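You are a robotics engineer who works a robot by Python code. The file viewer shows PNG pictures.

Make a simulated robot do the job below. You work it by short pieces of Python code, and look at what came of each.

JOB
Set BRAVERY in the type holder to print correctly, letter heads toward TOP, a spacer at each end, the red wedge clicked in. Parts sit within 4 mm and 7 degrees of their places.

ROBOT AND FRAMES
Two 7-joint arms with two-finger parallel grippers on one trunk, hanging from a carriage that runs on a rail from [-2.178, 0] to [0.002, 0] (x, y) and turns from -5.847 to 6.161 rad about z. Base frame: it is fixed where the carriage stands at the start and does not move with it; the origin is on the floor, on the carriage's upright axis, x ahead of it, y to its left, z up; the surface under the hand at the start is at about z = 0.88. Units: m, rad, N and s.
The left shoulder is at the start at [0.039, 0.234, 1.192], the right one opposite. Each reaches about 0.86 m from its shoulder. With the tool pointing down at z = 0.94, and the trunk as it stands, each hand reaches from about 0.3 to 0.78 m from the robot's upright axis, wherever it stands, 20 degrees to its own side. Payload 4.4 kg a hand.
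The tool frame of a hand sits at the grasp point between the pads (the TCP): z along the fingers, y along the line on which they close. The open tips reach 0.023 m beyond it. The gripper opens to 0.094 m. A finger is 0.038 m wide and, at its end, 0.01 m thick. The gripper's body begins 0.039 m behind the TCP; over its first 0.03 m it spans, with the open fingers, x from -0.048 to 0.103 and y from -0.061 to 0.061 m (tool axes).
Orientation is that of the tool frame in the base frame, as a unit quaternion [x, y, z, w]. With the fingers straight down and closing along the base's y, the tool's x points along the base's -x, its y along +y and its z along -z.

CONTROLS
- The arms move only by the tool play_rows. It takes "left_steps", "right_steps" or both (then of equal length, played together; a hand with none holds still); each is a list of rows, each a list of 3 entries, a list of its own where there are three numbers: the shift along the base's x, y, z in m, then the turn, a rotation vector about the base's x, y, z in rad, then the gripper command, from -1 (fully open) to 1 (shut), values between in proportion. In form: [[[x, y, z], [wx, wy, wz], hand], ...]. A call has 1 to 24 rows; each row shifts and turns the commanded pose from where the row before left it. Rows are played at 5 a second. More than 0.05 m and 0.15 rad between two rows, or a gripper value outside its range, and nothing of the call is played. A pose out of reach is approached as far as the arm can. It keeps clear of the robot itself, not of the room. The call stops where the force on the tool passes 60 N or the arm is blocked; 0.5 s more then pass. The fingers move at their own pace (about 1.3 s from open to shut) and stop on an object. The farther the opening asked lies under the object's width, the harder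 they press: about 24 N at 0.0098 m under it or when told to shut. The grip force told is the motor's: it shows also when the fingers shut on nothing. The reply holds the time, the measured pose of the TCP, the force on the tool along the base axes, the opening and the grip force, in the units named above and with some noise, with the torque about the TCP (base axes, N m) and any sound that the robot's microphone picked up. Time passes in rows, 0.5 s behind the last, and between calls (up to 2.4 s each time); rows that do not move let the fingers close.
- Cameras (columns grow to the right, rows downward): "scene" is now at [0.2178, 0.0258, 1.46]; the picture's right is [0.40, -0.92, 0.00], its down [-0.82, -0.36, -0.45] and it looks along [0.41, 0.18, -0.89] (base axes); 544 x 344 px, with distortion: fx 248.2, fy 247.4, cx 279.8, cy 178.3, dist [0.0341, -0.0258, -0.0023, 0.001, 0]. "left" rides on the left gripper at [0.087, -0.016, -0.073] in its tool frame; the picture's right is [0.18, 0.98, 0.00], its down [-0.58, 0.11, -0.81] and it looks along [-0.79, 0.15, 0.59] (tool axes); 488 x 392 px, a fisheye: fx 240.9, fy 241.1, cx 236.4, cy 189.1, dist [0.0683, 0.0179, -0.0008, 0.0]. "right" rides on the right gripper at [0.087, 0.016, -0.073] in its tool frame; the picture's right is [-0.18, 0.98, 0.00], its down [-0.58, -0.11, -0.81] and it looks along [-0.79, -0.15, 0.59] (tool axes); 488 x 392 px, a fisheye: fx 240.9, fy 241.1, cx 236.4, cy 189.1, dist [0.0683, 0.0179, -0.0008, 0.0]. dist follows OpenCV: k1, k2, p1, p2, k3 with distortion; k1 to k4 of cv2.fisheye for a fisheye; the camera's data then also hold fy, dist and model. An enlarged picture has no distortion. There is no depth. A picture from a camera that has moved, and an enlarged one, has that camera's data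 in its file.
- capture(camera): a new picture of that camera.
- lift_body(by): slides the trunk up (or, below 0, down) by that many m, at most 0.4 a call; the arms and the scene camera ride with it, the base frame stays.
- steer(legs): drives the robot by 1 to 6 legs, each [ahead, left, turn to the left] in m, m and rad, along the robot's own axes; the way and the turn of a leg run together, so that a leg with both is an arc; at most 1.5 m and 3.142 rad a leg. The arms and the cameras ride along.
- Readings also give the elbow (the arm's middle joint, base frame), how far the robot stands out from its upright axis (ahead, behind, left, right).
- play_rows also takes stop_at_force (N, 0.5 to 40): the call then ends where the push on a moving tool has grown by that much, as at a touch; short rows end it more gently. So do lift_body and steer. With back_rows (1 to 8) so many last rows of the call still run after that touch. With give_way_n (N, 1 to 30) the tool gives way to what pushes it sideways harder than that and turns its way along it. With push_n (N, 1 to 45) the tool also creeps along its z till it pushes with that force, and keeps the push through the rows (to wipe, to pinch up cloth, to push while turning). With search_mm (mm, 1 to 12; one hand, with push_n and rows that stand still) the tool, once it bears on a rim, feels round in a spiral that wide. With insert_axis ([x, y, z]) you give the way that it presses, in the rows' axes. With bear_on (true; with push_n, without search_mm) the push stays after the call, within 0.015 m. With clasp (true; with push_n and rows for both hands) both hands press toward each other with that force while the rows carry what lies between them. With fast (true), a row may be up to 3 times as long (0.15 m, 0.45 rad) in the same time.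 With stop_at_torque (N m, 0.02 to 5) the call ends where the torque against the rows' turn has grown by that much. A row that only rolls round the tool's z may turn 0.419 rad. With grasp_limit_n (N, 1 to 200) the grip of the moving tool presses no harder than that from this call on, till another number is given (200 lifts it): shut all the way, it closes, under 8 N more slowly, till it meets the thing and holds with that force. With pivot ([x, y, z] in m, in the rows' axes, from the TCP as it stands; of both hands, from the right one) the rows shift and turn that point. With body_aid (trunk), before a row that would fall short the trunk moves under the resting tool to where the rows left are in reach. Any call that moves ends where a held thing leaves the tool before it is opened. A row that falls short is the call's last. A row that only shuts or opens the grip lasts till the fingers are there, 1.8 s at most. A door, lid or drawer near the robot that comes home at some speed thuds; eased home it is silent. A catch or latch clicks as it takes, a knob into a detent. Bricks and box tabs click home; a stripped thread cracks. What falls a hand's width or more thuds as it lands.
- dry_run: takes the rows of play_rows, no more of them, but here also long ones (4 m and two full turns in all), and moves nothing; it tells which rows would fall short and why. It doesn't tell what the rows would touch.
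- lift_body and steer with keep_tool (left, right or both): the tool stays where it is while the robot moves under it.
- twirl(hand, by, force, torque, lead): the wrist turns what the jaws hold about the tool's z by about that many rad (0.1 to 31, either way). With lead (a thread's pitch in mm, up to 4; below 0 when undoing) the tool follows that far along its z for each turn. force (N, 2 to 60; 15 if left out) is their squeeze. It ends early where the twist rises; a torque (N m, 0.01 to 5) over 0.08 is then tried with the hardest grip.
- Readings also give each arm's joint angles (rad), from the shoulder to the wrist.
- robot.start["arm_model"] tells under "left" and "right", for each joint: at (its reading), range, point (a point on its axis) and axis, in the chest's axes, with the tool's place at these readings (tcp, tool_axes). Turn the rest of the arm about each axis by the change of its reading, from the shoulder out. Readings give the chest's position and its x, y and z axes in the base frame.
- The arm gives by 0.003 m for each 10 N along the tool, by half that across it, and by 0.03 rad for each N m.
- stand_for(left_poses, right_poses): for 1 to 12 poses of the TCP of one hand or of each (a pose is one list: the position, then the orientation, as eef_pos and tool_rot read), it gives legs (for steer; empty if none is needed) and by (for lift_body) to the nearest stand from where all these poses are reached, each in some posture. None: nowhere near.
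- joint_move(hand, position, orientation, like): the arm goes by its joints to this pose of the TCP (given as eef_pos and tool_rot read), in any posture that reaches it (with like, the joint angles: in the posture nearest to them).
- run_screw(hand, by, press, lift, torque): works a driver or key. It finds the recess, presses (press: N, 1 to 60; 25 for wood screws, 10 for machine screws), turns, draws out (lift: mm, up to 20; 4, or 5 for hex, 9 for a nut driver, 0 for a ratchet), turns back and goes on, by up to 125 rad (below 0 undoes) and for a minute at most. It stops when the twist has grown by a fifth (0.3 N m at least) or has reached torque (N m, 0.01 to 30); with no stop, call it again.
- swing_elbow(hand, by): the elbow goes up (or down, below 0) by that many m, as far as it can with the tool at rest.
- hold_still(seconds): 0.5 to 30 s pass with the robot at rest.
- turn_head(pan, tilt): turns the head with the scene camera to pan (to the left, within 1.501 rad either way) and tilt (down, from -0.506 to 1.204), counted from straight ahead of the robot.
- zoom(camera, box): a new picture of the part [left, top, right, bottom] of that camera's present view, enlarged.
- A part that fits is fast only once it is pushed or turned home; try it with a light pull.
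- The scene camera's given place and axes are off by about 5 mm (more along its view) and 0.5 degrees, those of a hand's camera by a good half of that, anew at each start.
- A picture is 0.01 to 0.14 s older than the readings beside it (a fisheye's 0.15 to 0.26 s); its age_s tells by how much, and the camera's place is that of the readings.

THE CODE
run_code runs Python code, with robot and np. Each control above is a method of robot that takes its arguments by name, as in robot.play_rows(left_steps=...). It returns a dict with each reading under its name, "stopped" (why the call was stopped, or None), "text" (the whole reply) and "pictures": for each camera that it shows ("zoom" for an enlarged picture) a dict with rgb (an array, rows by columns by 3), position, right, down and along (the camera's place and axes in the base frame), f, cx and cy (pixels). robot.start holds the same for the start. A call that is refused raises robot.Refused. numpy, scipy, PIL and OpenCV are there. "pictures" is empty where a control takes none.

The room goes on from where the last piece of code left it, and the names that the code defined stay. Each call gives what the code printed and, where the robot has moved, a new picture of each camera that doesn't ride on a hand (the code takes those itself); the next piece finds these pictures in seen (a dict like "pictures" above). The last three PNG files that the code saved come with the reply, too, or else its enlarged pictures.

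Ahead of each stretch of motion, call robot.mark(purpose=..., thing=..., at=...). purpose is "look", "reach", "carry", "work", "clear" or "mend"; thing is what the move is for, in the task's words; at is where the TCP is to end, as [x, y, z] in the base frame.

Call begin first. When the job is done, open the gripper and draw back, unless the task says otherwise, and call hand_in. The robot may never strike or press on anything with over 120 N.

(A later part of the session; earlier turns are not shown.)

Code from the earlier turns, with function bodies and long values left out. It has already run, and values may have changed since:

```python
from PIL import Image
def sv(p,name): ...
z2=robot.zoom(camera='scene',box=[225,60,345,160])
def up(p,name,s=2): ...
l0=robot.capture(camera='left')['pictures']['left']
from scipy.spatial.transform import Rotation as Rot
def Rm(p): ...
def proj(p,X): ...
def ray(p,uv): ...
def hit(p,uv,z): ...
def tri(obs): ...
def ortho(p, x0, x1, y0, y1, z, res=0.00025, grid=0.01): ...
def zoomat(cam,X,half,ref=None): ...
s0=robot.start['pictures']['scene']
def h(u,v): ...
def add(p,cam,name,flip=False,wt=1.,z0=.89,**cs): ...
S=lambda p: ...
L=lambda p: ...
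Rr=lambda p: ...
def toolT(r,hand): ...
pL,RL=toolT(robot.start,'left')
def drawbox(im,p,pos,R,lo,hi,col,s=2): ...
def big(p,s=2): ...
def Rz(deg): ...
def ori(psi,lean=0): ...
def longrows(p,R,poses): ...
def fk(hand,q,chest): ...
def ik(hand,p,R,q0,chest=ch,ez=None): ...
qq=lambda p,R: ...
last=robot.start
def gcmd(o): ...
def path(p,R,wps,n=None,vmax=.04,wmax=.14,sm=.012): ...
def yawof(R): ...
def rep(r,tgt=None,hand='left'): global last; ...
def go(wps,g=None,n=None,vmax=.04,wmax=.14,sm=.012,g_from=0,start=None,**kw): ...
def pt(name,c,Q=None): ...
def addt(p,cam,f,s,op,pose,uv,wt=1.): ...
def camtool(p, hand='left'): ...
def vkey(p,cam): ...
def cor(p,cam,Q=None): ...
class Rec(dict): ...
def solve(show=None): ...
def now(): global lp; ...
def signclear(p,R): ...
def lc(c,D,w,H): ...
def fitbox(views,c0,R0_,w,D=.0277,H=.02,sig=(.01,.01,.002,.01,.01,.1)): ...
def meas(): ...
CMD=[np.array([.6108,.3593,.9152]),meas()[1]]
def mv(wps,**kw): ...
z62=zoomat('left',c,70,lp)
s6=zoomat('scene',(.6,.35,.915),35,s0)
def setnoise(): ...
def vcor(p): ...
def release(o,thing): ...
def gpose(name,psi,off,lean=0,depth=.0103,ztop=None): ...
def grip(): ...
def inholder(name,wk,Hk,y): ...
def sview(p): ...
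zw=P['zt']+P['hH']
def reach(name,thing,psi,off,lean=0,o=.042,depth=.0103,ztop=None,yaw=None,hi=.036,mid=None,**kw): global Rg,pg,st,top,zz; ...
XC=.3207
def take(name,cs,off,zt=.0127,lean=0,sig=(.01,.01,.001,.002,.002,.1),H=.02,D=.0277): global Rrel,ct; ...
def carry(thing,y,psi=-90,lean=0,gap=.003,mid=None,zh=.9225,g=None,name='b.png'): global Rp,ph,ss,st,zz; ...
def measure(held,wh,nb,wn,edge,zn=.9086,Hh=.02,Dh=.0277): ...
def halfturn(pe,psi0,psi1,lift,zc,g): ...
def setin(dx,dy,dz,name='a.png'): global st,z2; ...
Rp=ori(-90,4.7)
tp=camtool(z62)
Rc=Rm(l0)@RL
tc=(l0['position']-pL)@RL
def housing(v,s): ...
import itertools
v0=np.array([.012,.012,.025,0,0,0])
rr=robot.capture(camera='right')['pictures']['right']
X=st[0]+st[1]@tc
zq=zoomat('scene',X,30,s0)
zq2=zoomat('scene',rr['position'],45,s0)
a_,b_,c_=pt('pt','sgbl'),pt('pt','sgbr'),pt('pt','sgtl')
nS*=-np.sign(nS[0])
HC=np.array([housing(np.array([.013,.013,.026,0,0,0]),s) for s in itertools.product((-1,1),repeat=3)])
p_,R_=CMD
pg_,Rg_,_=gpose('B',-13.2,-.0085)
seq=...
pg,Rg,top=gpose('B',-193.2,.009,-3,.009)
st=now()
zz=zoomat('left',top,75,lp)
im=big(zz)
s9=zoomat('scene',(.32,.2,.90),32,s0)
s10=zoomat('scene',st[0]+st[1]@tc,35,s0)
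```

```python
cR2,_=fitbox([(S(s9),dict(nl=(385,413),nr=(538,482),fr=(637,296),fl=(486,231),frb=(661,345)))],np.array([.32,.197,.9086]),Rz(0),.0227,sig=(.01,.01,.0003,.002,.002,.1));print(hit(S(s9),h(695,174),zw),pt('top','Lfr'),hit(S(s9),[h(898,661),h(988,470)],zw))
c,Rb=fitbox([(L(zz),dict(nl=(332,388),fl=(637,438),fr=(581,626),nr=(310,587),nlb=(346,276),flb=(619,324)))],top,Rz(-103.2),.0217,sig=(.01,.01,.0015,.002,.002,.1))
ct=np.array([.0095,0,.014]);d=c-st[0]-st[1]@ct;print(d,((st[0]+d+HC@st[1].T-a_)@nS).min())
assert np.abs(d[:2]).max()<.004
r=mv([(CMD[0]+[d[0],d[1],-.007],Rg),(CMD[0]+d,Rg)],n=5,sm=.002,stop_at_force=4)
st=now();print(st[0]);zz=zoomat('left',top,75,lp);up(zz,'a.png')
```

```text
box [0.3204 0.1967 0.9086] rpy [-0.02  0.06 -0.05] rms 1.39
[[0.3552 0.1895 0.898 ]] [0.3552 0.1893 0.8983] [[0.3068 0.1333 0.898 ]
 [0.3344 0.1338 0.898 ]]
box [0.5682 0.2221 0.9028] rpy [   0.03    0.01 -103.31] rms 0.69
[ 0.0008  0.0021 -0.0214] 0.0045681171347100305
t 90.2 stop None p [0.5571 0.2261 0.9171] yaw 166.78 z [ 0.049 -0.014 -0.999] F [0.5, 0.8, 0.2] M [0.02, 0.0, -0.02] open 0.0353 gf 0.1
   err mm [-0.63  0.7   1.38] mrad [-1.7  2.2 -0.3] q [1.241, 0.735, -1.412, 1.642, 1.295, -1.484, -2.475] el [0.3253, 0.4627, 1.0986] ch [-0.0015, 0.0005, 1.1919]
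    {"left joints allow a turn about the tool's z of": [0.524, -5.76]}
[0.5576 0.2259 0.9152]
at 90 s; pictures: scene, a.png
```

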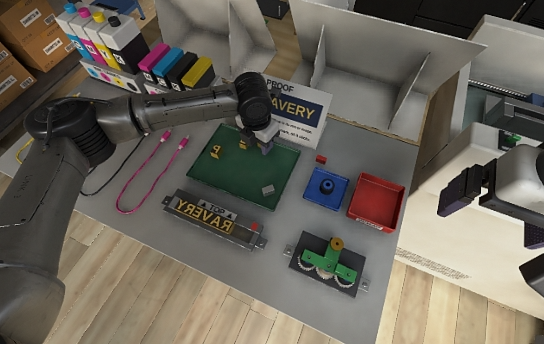

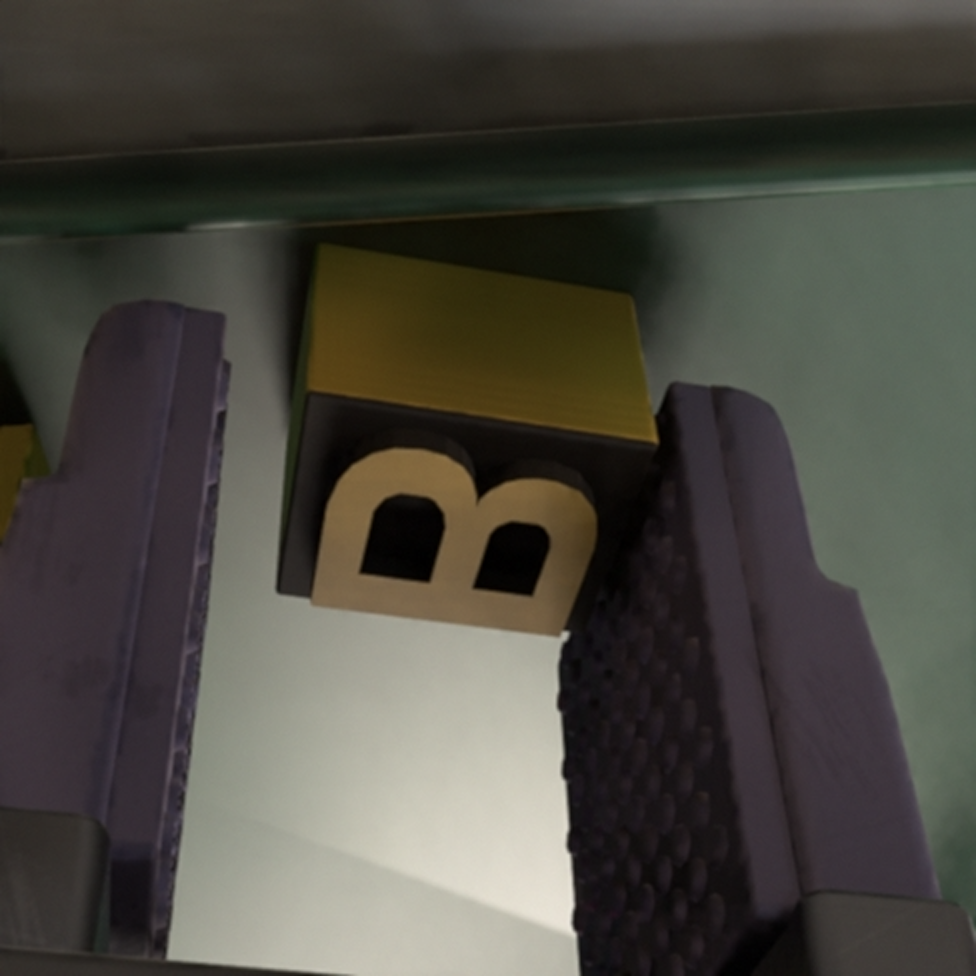

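```python
top=c
r=take('B',dict(nl=(307,391),fl=(658,445),nr=(277,594),nlb=(319,243),flb=(632,295)),.0098,zt=.0138)
assert .025<r['left_opening']<.03
carry('letter B',cR2[1]-.0227,lean=-3,gap=.002)
```

```text
box [0.5667 0.2219 0.9042] rpy [   0.06    0.   -103.54] rms 0.82
in tool [0.0092 0.0019 0.0115] shift [-0.0011 -0.0017  0.0023]
t 91.1 stop None p [0.5558 0.2235 0.9174] yaw 166.67 z [ 0.049 -0.014 -0.999] F [-0.1, -1.5, -0.4] M [-0.01, 0.01, 0.03] open 0.0274 gf 23.9
    {"left joints allow a turn about the tool's z of": [0.524, -5.76]}
t 94.9 stop None p [0.3204 0.1624 0.9347] yaw -90.01 z [ 0.004  0.052 -0.999] F [0.5, -0.6, -2.0] M [0.05, 0.01, 0.01] open 0.0274 gf 23.7
   err mm [-0.3   0.89 -1.07] mrad [-0.  -4.2 -0.1] q [1.103, 0.792, -1.412, 2.426, 1.218, -1.749, 0.017] el [0.2955, 0.4802, 1.0687] ch [-0.0016, 0.0005, 1.1919]
    {"left joints allow a turn about the tool's z of": [3.142, -2.967]}
[0.3207 0.1627 0.9348]
at 95 s; pictures: scene, b.png
```

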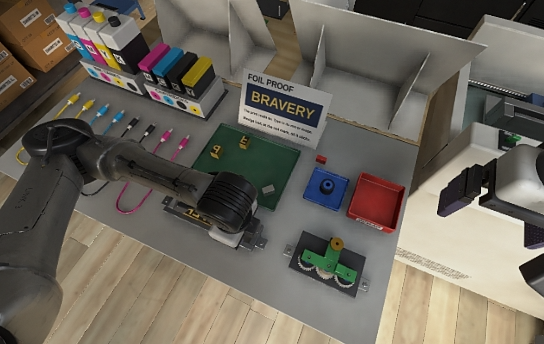

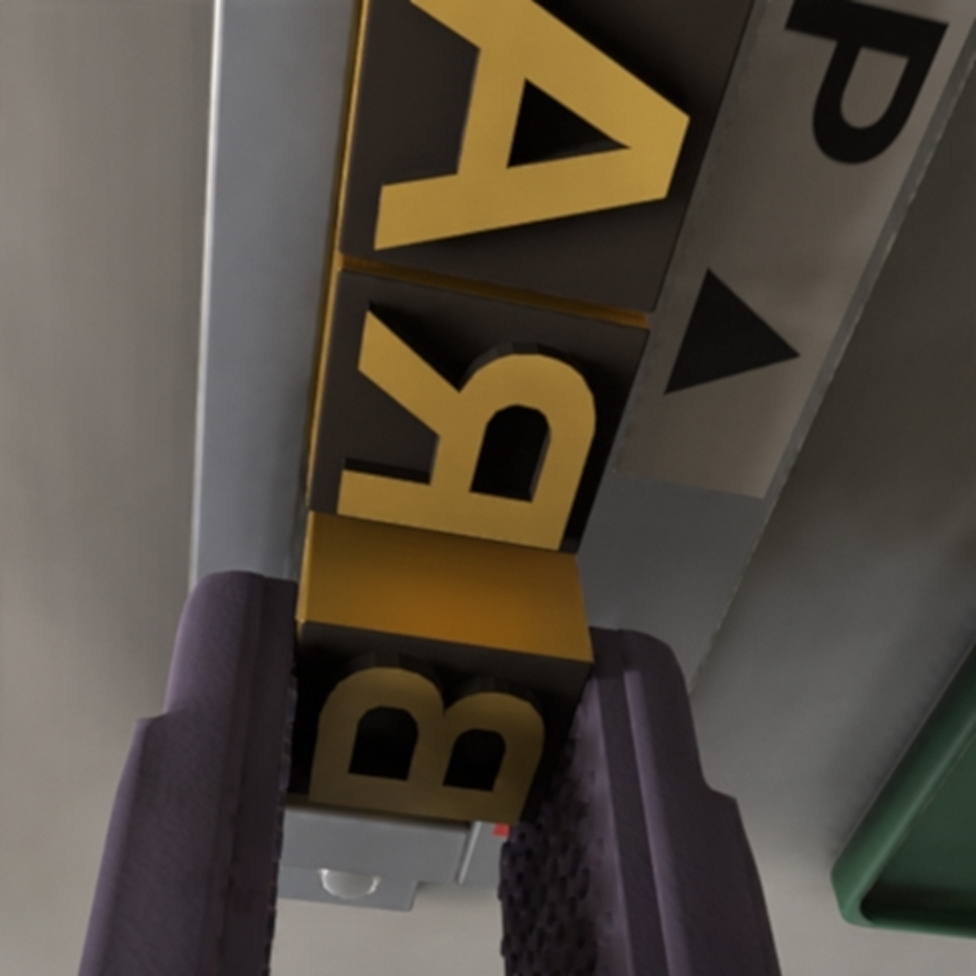

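```python
dx,gap,dz=measure(dict(nl=(298,621),fl=(592,662),nr=(280,791)),.022,dict(nl=(338,268),fl=(650,329),fr=(578,554),nr=(309,511)),.023,[(213,10),(190,580)])
setin(dx,gap+.0011,dz)
```

```text
box [0.32   0.1971 0.9071] rpy [0.01 0.   0.08] rms 0.54
box [0.3203 0.1731 0.9223] rpy [ 0.23 -0.13  0.66] rms 0.55
in tool [ 0.0098 -0.0004  0.013 ] edge [0.294  0.2941] dx -0.44 gap 1.54 height 15.15
t 96.3 stop stopped in row 4 (left hand): the force on the tool changed by as much as was asked; the commanded pose now lies on the row's line, as far along as the tool got p [0.3196 0.1628 0.9309] yaw -90.01 z [ 0.006  0.051 -0.999] F [1.2, 0.3, -0.6] M [-0.02, -0.01, -0.03] open 0.0274 gf 24.4
   err mm [-0.66 -1.35 12.28] mrad [-1.5 -5.7 -0.1] q [1.091, 0.794, -1.419, 2.424, 1.199, -1.742, 0.012] el [0.2926, 0.4824, 1.0633] ch [-0.0014, 0.0005, 1.1919]
    {"left joints allow a turn about the tool's z of": [3.142, -2.967], 'stopped in row 4 (left hand)': "the force on the tool changed by as much as was asked; the commanded pose now lies on the row's line, as far along as the tool got"}
[0.3193 0.1644 0.9298]
at 96 s; pictures: scene, a.png
```

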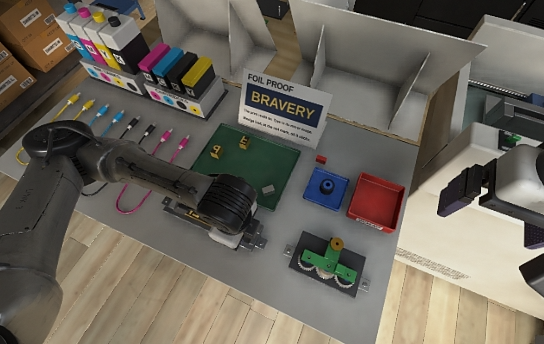

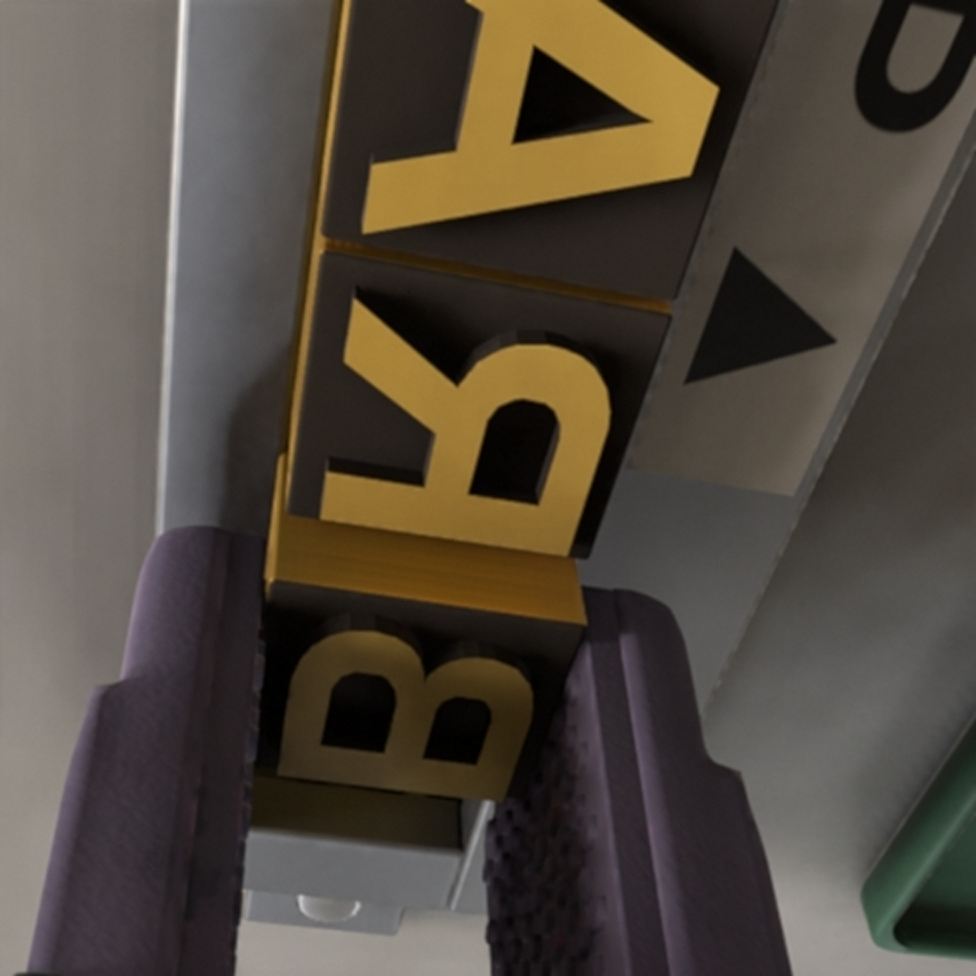

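```python
zz=z2
dx,gap,dz=measure(dict(nl=(268,580),fl=(586,625),nlb=(281,453),nr=(250,774)),.022,dict(nl=(319,251),fl=(671,316),fr=(588,559),nr=(286,514)),.023,[(179,10),(155,520)])
CMD[0]=(meas()[0]+st[0])/2
if .0004<dx<.002:
    p0=CMD[0].copy();dy=gap+.0011;e=p0+[dx,dy,-.0112]
    r=mv([(p0+[dx,0,.0003],Rp),(p0+[dx,0,-.003],Rp),(p0+[dx,dy,-.007],Rp),(e,Rp)],n=8,sm=.0004,stop_at_force=4)
    st=now();print(st[0]);z2=zoomat('left',(.323,.182,.905),80,lp);up(z2,'a.png')
```

```text
box [0.3199 0.1979 0.9087] rpy [ 0.01 -0.01  0.2 ] rms 0.36
box [0.3191 0.1753 0.9181] rpy [-0.35 -0.24  1.08] rms 1.26
in tool [ 0.0103 -0.0002  0.0122] edge [0.294  0.2939] dx 0.59 gap 0.14 height 9.43
t 98.4 stop stopped in row 8 (left hand): the force on the tool changed by as much as was asked; the commanded pose now lies on the row's line, as far along as the tool got p [0.321  0.1652 0.9223] yaw -90.09 z [ 0.004  0.052 -0.999] F [0.5, -0.2, 0.5] M [0.0, 0.01, -0.01] open 0.0274 gf 23.9
   err mm [0.96 0.34 3.17] mrad [-0.  -4.2 -1.5] q [1.077, 0.798, -1.429, 2.412, 1.176, -1.73, -0.002] el [0.2867, 0.4809, 1.063] ch [-0.0014, 0.0005, 1.1919]
    {"left joints allow a turn about the tool's z of": [3.142, -3.142], 'stopped in row 8 (left hand)': "the force on the tool changed by as much as was asked; the commanded pose now lies on the row's line, as far along as the tool got"}
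[0.3215 0.1652 0.9216]
at 98 s; pictures: scene, a.png
```

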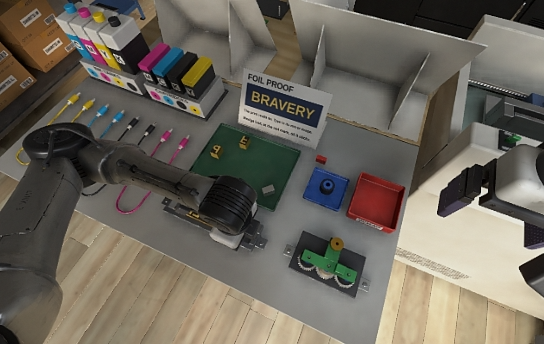

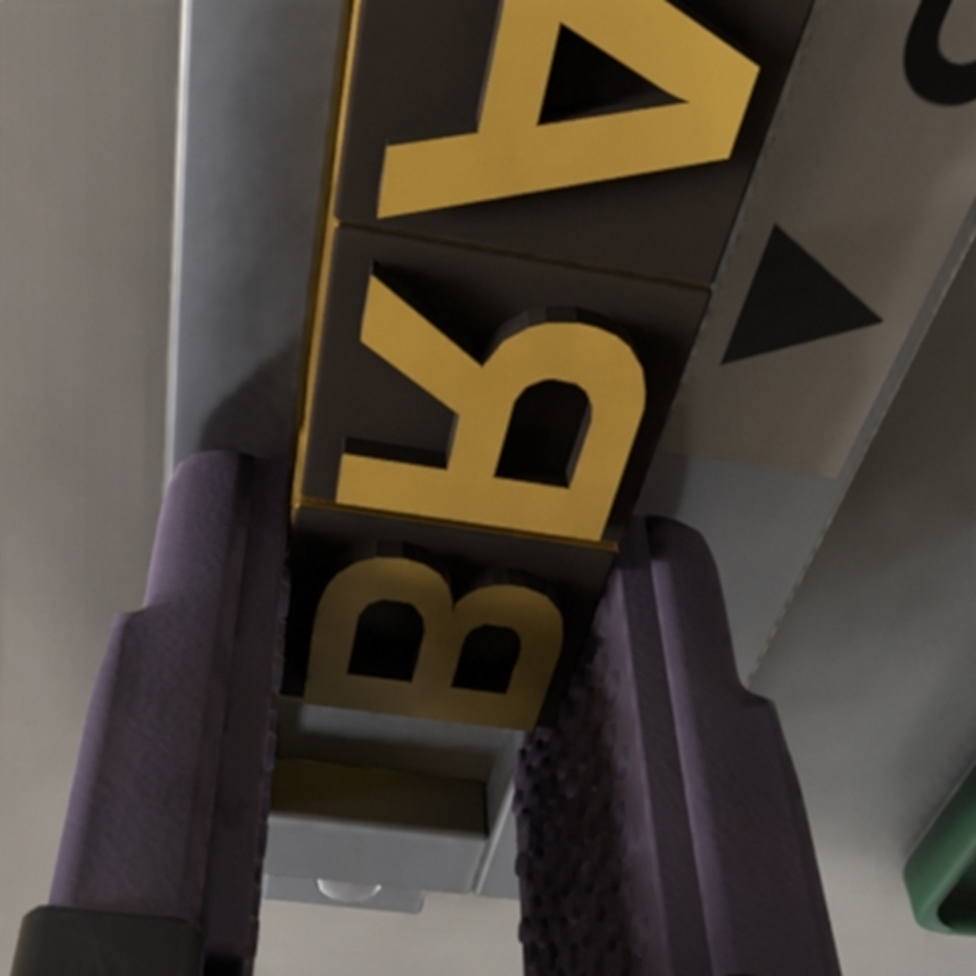

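```python
CMD[:]=[(meas()[0]+st[0])/2,Rp]
release(.038,'letter B')
reach('SB','spacer',-135,.011,depth=.0097)
s9=zoomat('scene',(.32,.19,.90),32,s0);up(s9,'b.png')
```

```text
t 99.1 stop None p [0.322  0.1651 0.9214] yaw -90.01 z [ 0.004  0.052 -0.999] F [0.3, 0.2, -0.3] M [0.0, 0.01, -0.03] open 0.0383 gf 0.0
    {'left_mean force': [0.2, 0.05, -0.12], 'right_mean force': [0.29, 0.02, 0.23], "left joints allow a turn about the tool's z of": [3.142, -3.142]}
grasp [0.4355 0.1418 0.9172]
t 101.5 stop None p [0.4354 0.1411 0.9159] yaw -134.97 z [-0.001  0.002 -1.   ] F [-0.8, 0.3, 0.0] M [0.01, -0.01, -0.02] open 0.0424 gf 0.0
   err mm [-0.11 -0.68 -1.29] mrad [1.8 0.8 0.5] q [1.18, 0.691, -1.435, 2.035, 1.251, -1.602, -1.037] el [0.3248, 0.448, 1.0812] ch [-0.0014, 0.0005, 1.1919]
    {"left joints allow a turn about the tool's z of": [1.92, -4.189]}
[0.4351 0.1425 0.9161]
at 101 s; pictures: scene, a.png, b.png
```

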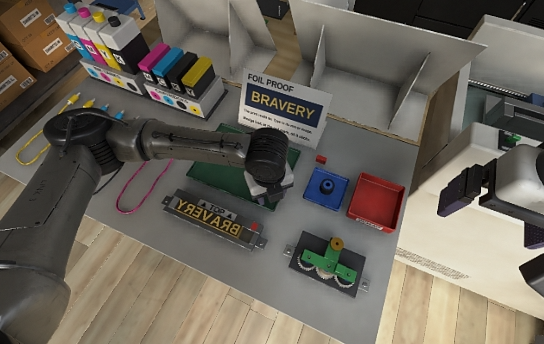

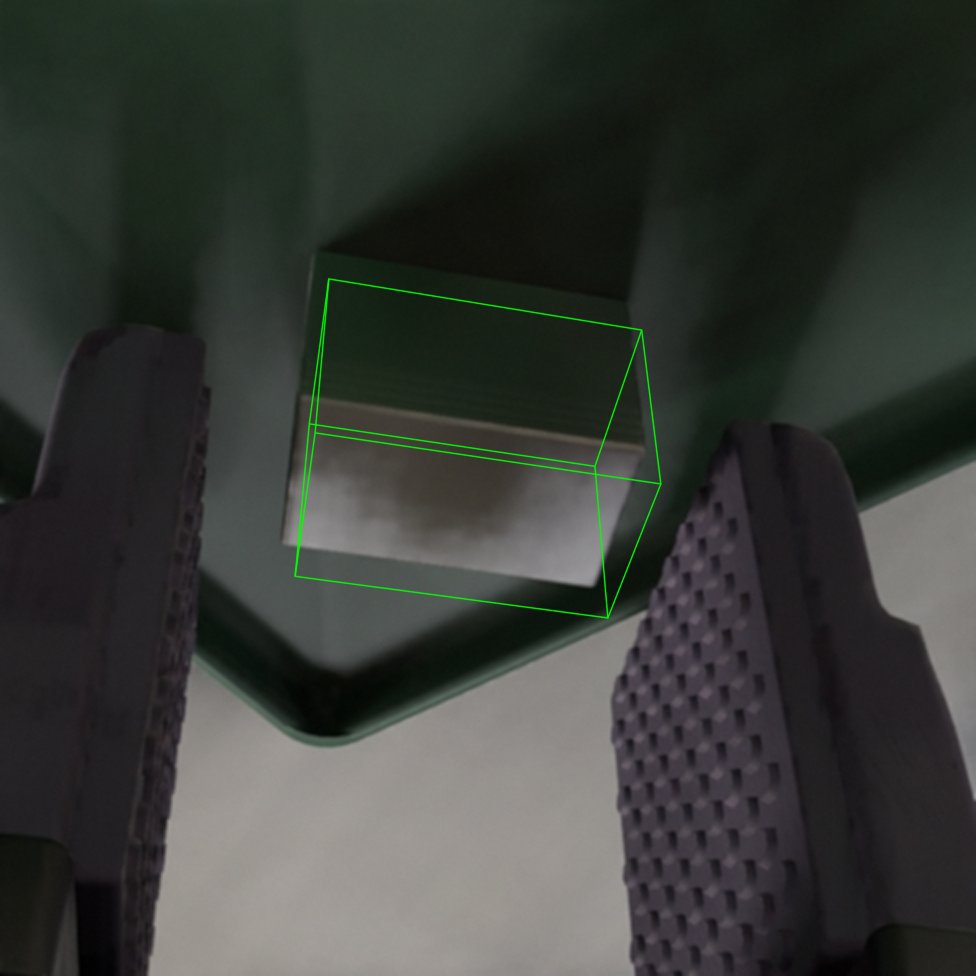

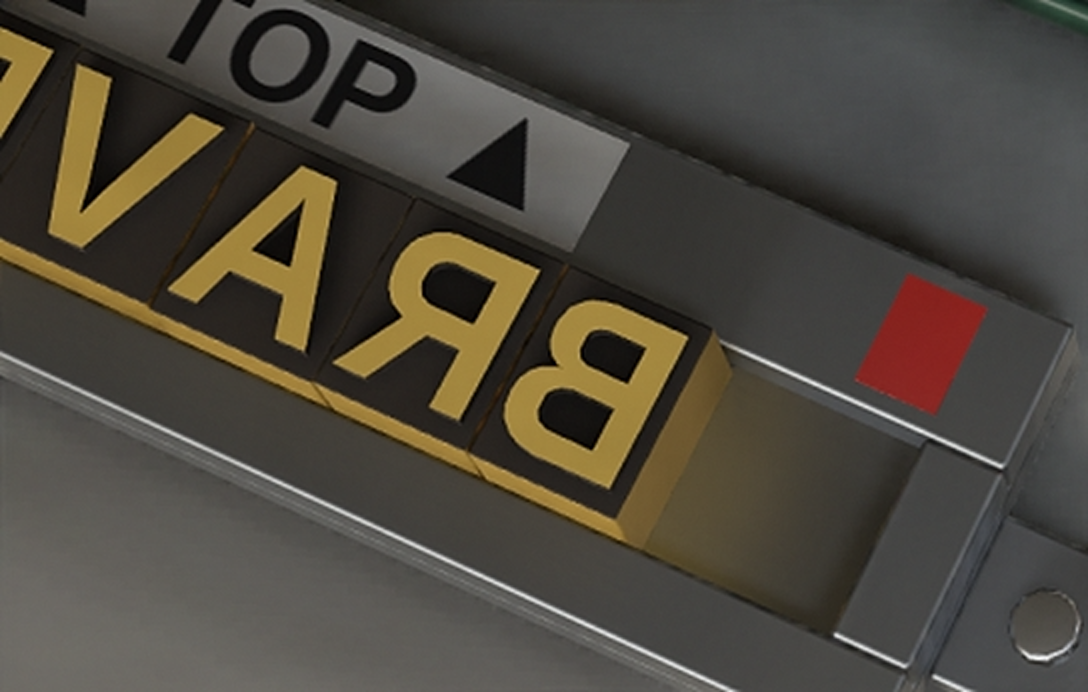

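```python
cB,_=fitbox([(S(s9),dict(nl=(470,451),nr=(616,518),fr=(711,329),fl=(571,267),frb=(732,370)))],np.array([.32,.175,.9086]),Rz(0),.0217,sig=(.01,.01,.0003,.002,.002,.1));print(hit(S(s9),h(630,145),zw),pt('top','Lfr'))
r=take('SB',dict(nl=(301,395),fl=(644,447),fr=(595,587),nr=(281,543),nlb=(315,249),flb=(626,300)),.0112,zt=.0133,H=.0194,sig=(.01,.01,.002,.002,.002,.1))
assert .025<r['left_opening']<.03
y=cB[1]-.0192;Rp=ori(-90);ph=np.array([XC,y-.003,.922])-Rp@ct
robot.mark(purpose='carry',thing='spacer',at=(ph+[0,.003,-.014]).tolist())
r=mv([(CMD[0]+[0,0,.036],CMD[1]),(ph+[0,0,.02],Rp),(ph,Rp)],sm=.008,vmax=.022)
st=now();print(st[0]);zz=zoomat('left',(.323,y+.008,.905),85,lp);up(zz,'b.png')
```

```text
box [0.3206 0.1749 0.9085] rpy [0.   0.01 0.19] rms 0.79
[[0.3551 0.1895 0.898 ]] [0.3552 0.1893 0.8983]
box [0.4431 0.1514 0.9012] rpy [ -0.01   0.02 -44.98] rms 0.84
in tool [ 0.012  -0.0006  0.0149] shift [ 0.0001  0.0009 -0.0016]
t 102.7 stop None p [0.4358 0.1415 0.9147] yaw -134.82 z [ 0.001  0.003 -1.   ] F [0.7, -0.6, 0.7] M [0.02, 0.04, 0.02] open 0.0271 gf 24.2
    {"left joints allow a turn about the tool's z of": [1.92, -4.189]}
t 105.1 stop None p [0.3205 0.1418 0.9351] yaw -89.92 z [-0.001  0.004 -1.   ] F [0.0, 0.2, 0.0] M [0.01, -0.01, -0.03] open 0.0271 gf 23.6
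   err mm [-0.2   0.29 -0.2 ] mrad [4.2 1.4 1.4] q [1.093, 0.744, -1.4, 2.41, 1.22, -1.723, 0.04] el [0.304, 0.4668, 1.0597] ch [-0.0015, 0.0004, 1.1916]
    {"left joints allow a turn about the tool's z of": [3.142, -2.967]}
[0.3204 0.1415 0.9357]
at 105 s; pictures: scene, b.png
```

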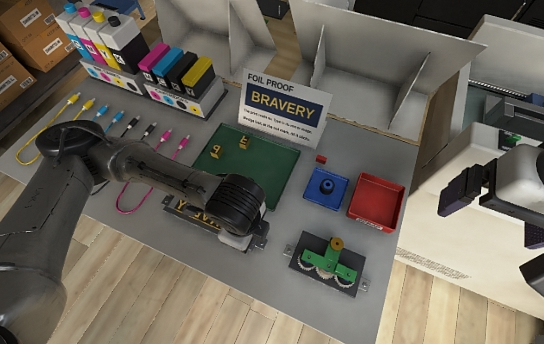

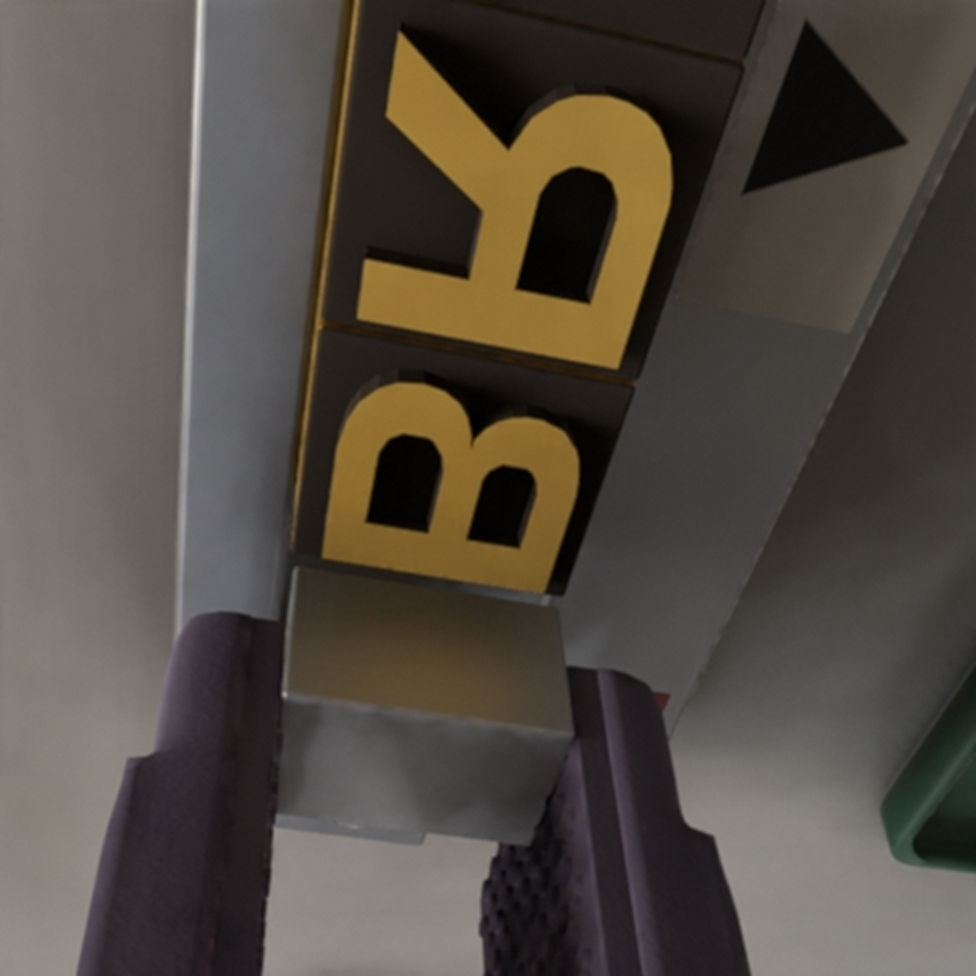

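```python
held=dict(nl=(283,694),fl=(574,737),nlb=(294,565),flb=(558,607),fr=(531,845))
c,Rb=fitbox([(L(zz),held)],st[0]+st[1]@ct,Rz(0),.0157,H=.0194,sig=(.005,.005,.001,.1,.1,.1))
dx,gap,dz=measure(held,.016,dict(nl=(319,328),fl=(636,387),fr=(565,596),nr=(291,554)),.022,[(196,10),(175,620)],Hh=.0194)
if np.degrees(Rot.from_matrix(Rb).magnitude())<2.5: setin(dx,gap,dz)
```

```text
box [0.3201 0.153  0.9253] rpy [1.41 0.28 0.11] rms 0.55
box [0.3195 0.1752 0.9087] rpy [0.01 0.01 0.31] rms 0.48
box [0.3202 0.1528 0.925 ] rpy [0.85 0.12 0.23] rms 0.84
in tool [ 0.0112 -0.0002  0.0108] edge [0.2936 0.2936] dx -0.80 gap 3.39 height 16.86
t 107.0 stop stopped in row 7 (left hand): the force on the tool changed by as much as was asked; the commanded pose now lies on the row's line, as far along as the tool got p [0.3201 0.1454 0.9207] yaw -90.00 z [ 0.001  0.001 -1.   ] F [0.8, -2.5, 0.0] M [-0.02, -0.07, -0.04] open 0.0271 gf 24.1
   err mm [0.2  0.5  4.26] mrad [ 1.4 -1.4 -0. ] q [1.065, 0.761, -1.419, 2.402, 1.175, -1.698, 0.017] el [0.2986, 0.4715, 1.0529] ch [-0.0013, 0.0003, 1.1915]
    {"left joints allow a turn about the tool's z of": [3.142, -3.142], 'stopped in row 7 (left hand)': "the force on the tool changed by as much as was asked; the commanded pose now lies on the row's line, as far along as the tool got"}
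[0.3213 0.1464 0.9211]
at 107 s; pictures: scene, a.png
```

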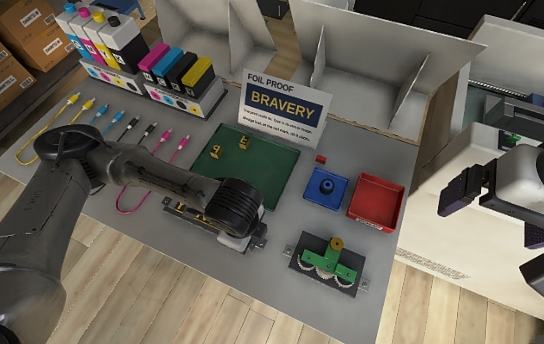

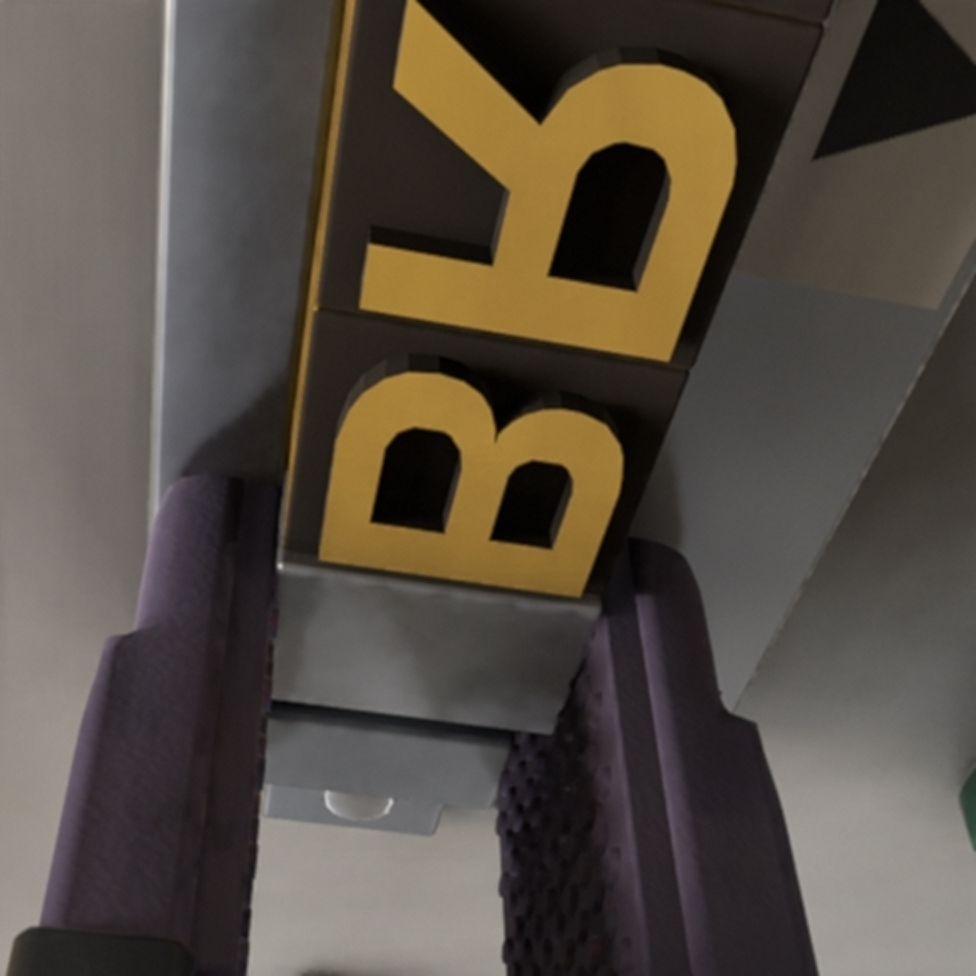

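```python
CMD[0]=(meas()[0]+st[0]+CMD[0])/3
release(.038,'spacer')
pg,Rg,top=gpose('W',-.6,.012,0,.0103);print(pg,signclear(pg,Rg))
robot.mark(purpose='reach',thing='red wedge',at=pg.tolist())
r=mv([(CMD[0]+[0,0,.03],CMD[1]),(pg+[-.006,0,.04],Rg),(pg+[0,0,.02],Rg)],g=gcmd(.035),g_from=3,vmax=.03,sm=.008)
st=now();print(st[0])
zz=zoomat('left',top+[0,.005,0],65,lp);up(zz,'a.png')
s9=zoomat('scene',(.32,.16,.90),25,s0);up(s9,'b.png')
rr=robot.capture(camera='right')['pictures']['right'];zw_=zoomat('right',top,25,rr);up(zw_,'c.png')
```

```text
t 107.7 stop None p [0.3201 0.1459 0.9213] yaw -90.00 z [ 0.001  0.001 -1.   ] F [0.0, 0.0, 0.2] M [-0.04, 0.02, 0.0] open 0.038 gf 0.1
    {'left_mean force': [0.61, -0.7, 0.6], 'right_mean force': [-0.29, 0.27, 0.04], "left joints allow a turn about the tool's z of": [3.142, -3.142]}
[0.5954 0.0593 0.9137] [0.0251 0.0177 0.1256 0.1191]
t 111.2 stop None p [0.5951 0.0607 0.9317] yaw -0.80 z [-0.006  0.002 -1.   ] F [-1.2, 0.4, -0.6] M [-0.01, -0.02, 0.04] open 0.0351 gf 0.1
   err mm [-0.29  1.4  -2.01] mrad [ 2.   6.  -3.5] q [1.196, 0.274, -1.229, 1.319, 1.164, -1.702, 0.944] el [0.3855, 0.3081, 1.0648] ch [-0.0014, 0.0004, 1.1916]
    {"left joints allow a turn about the tool's z of": [4.014, -2.269]}
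[0.5964 0.0597 0.9322]
at 111 s; pictures: scene, a.png, b.png, c.png
```

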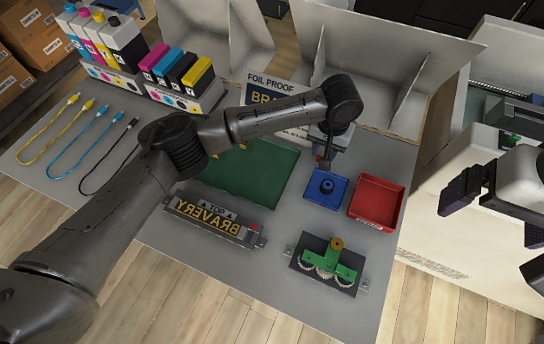

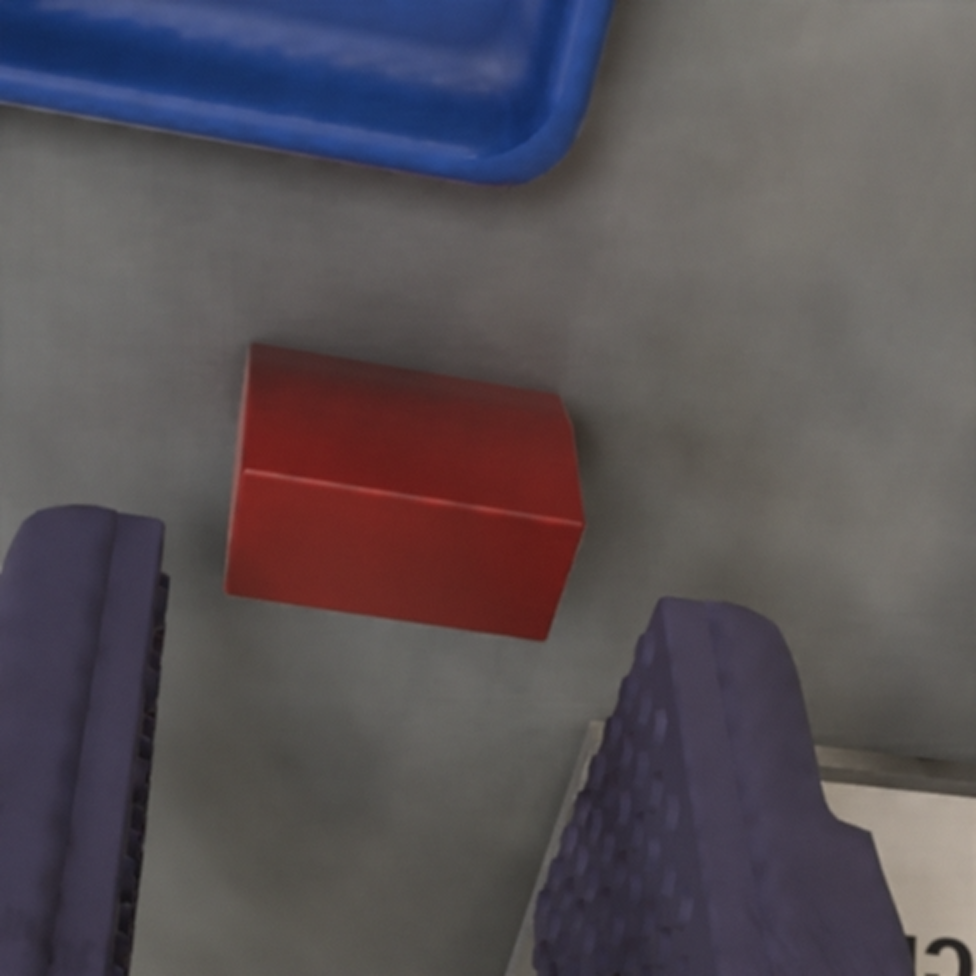

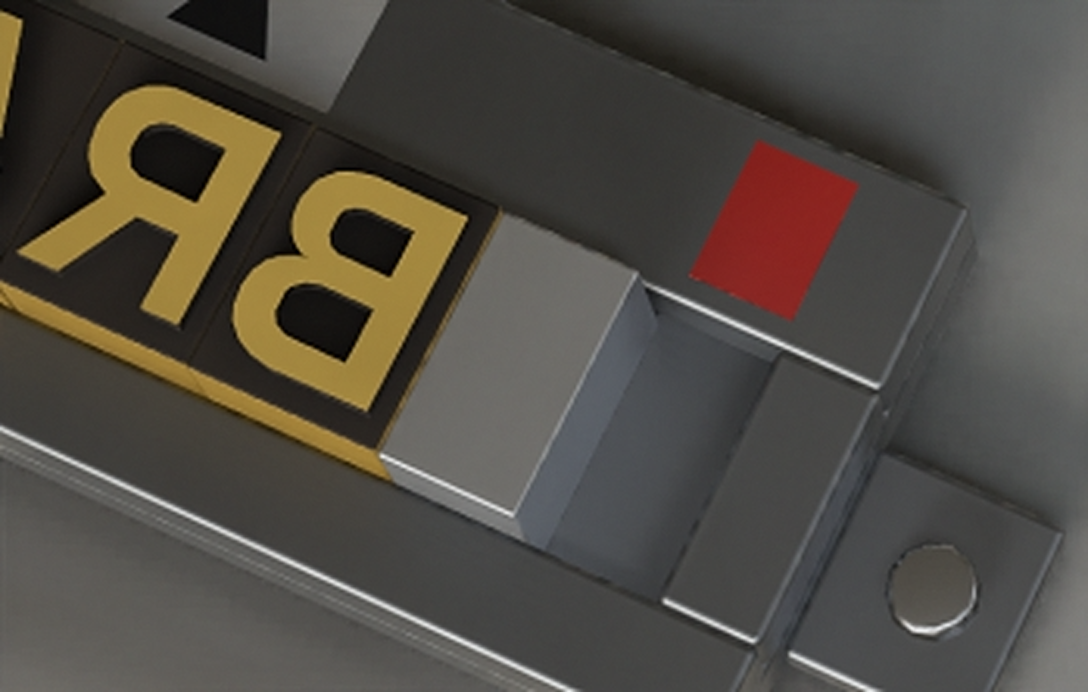

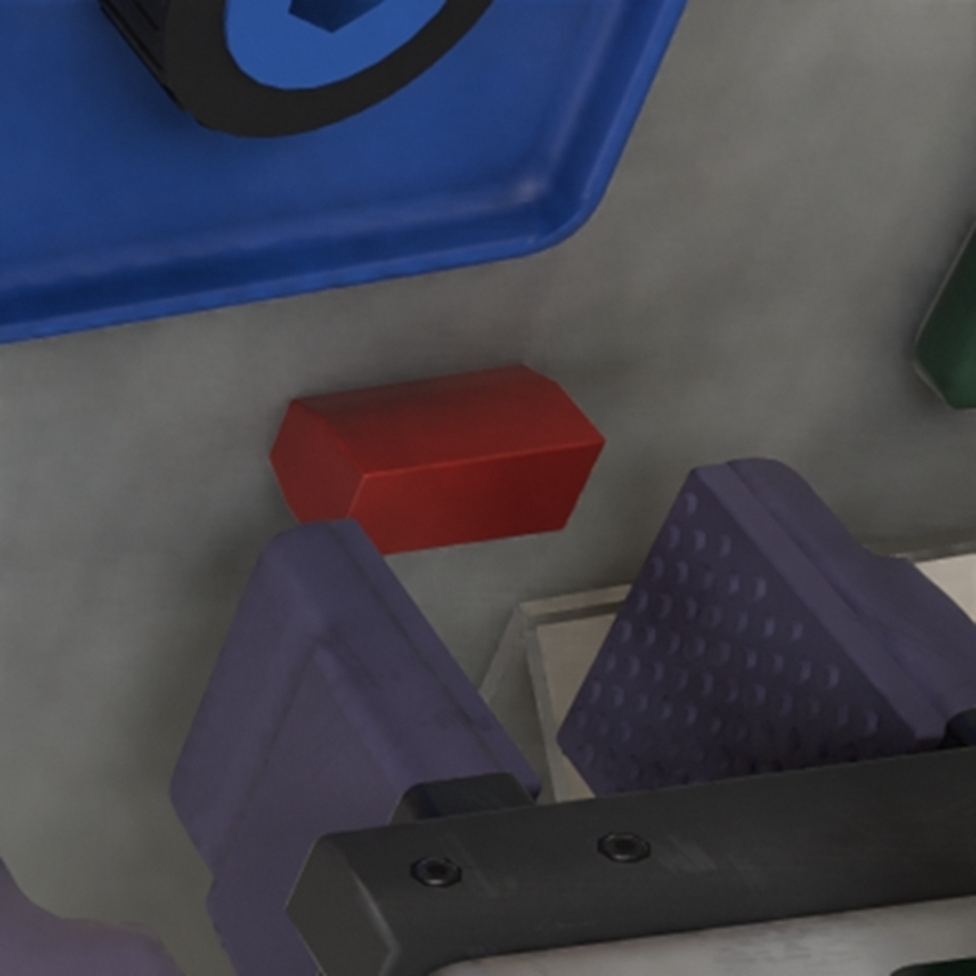

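```python
cS2,_=fitbox([(S(s9),dict(nl=(379,455),nr=(515,516),fr=(639,273),fl=(503,211),frb=(657,315)))],np.array([.32,.156,.908]),Rz(0),.0157,H=.0194,sig=(.01,.01,.0003,.002,.002,.1));print(hit(S(s9),[h(858,185),h(662,600),h(780,355)],zw),pt('top','Mfr'))
c,Rb=fitbox([(L(zz),dict(fr=(243,469),nr=(585,524),nl=(546,641),fl=(225,594)))],top,Rz(-90.6),.0117,D=.0266,sig=(.01,.01,.0015,.002,.002,.1))
print('bottom',hit(L(zz),[h(251,342),h(560,394)],c[2]-.0205),'sign',hit(L(zz),[h(592,721)],c[2]-.0205))
print('right cam bottom',hit(Rr(zw_),[h(294,398),h(270,457),h(524,364)],.88),'top',hit(Rr(zw_),[h(365,475),h(606,440),h(564,529)],.9005))
ct=np.array([.012,0,.0127]);d=c-st[0]-st[1]@ct;print(d,st[0]+d)
assert np.abs(d[:2]).max()<.004
r=mv([(CMD[0]+[d[0],d[1],-.006],Rg),(CMD[0]+d,Rg)],n=5,sm=.002,stop_at_force=4)
st=now();print(st[0]);zz=zoomat('left',top,75,lp);up(zz,'a.png')
zw_=zoomat('right',top+[.01,0,0],25,rr);up(zw_,'c.png')
```

```text
box [0.3206 0.1567 0.908 ] rpy [ 0.03 -0.07  0.51] rms 1.12
[[0.3543 0.1339 0.898 ]
 [0.3068 0.1331 0.898 ]
 [0.3345 0.1334 0.898 ]] [0.3543 0.1339 0.8983]
box [0.5848 0.0598 0.9015] rpy [  0.    -0.   -90.95] rms 0.23
bottom [[0.5807 0.0465 0.881 ]
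 [0.581  0.0731 0.881 ]] sign [[0.6168 0.0858 0.881 ]]
right cam bottom [[0.58   0.0472 0.88  ]
 [0.5879 0.0469 0.88  ]
 [0.5805 0.0737 0.88  ]] top [[0.5782 0.0471 0.9005]
 [0.5787 0.0738 0.9005]
 [0.5904 0.0736 0.9005]]
[ 0.0005 -0.     -0.0181] [0.5969 0.0597 0.9142]
t 112.6 stop None p [0.5962 0.0606 0.9136] yaw -0.69 z [-0.006  0.002 -1.   ] F [-0.5, 0.3, -1.0] M [0.03, -0.02, 0.01] open 0.0351 gf 0.1
   err mm [ 0.36  1.3  -2.04] mrad [ 2.   6.  -1.5] q [1.173, 0.271, -1.237, 1.297, 1.143, -1.672, 0.93] el [0.3803, 0.3071, 1.0574] ch [-0.0014, 0.0005, 1.1915]
    {"left joints allow a turn about the tool's z of": [4.014, -2.269]}
[0.5974 0.0602 0.915 ]
at 113 s; pictures: scene, a.png, c.png
```

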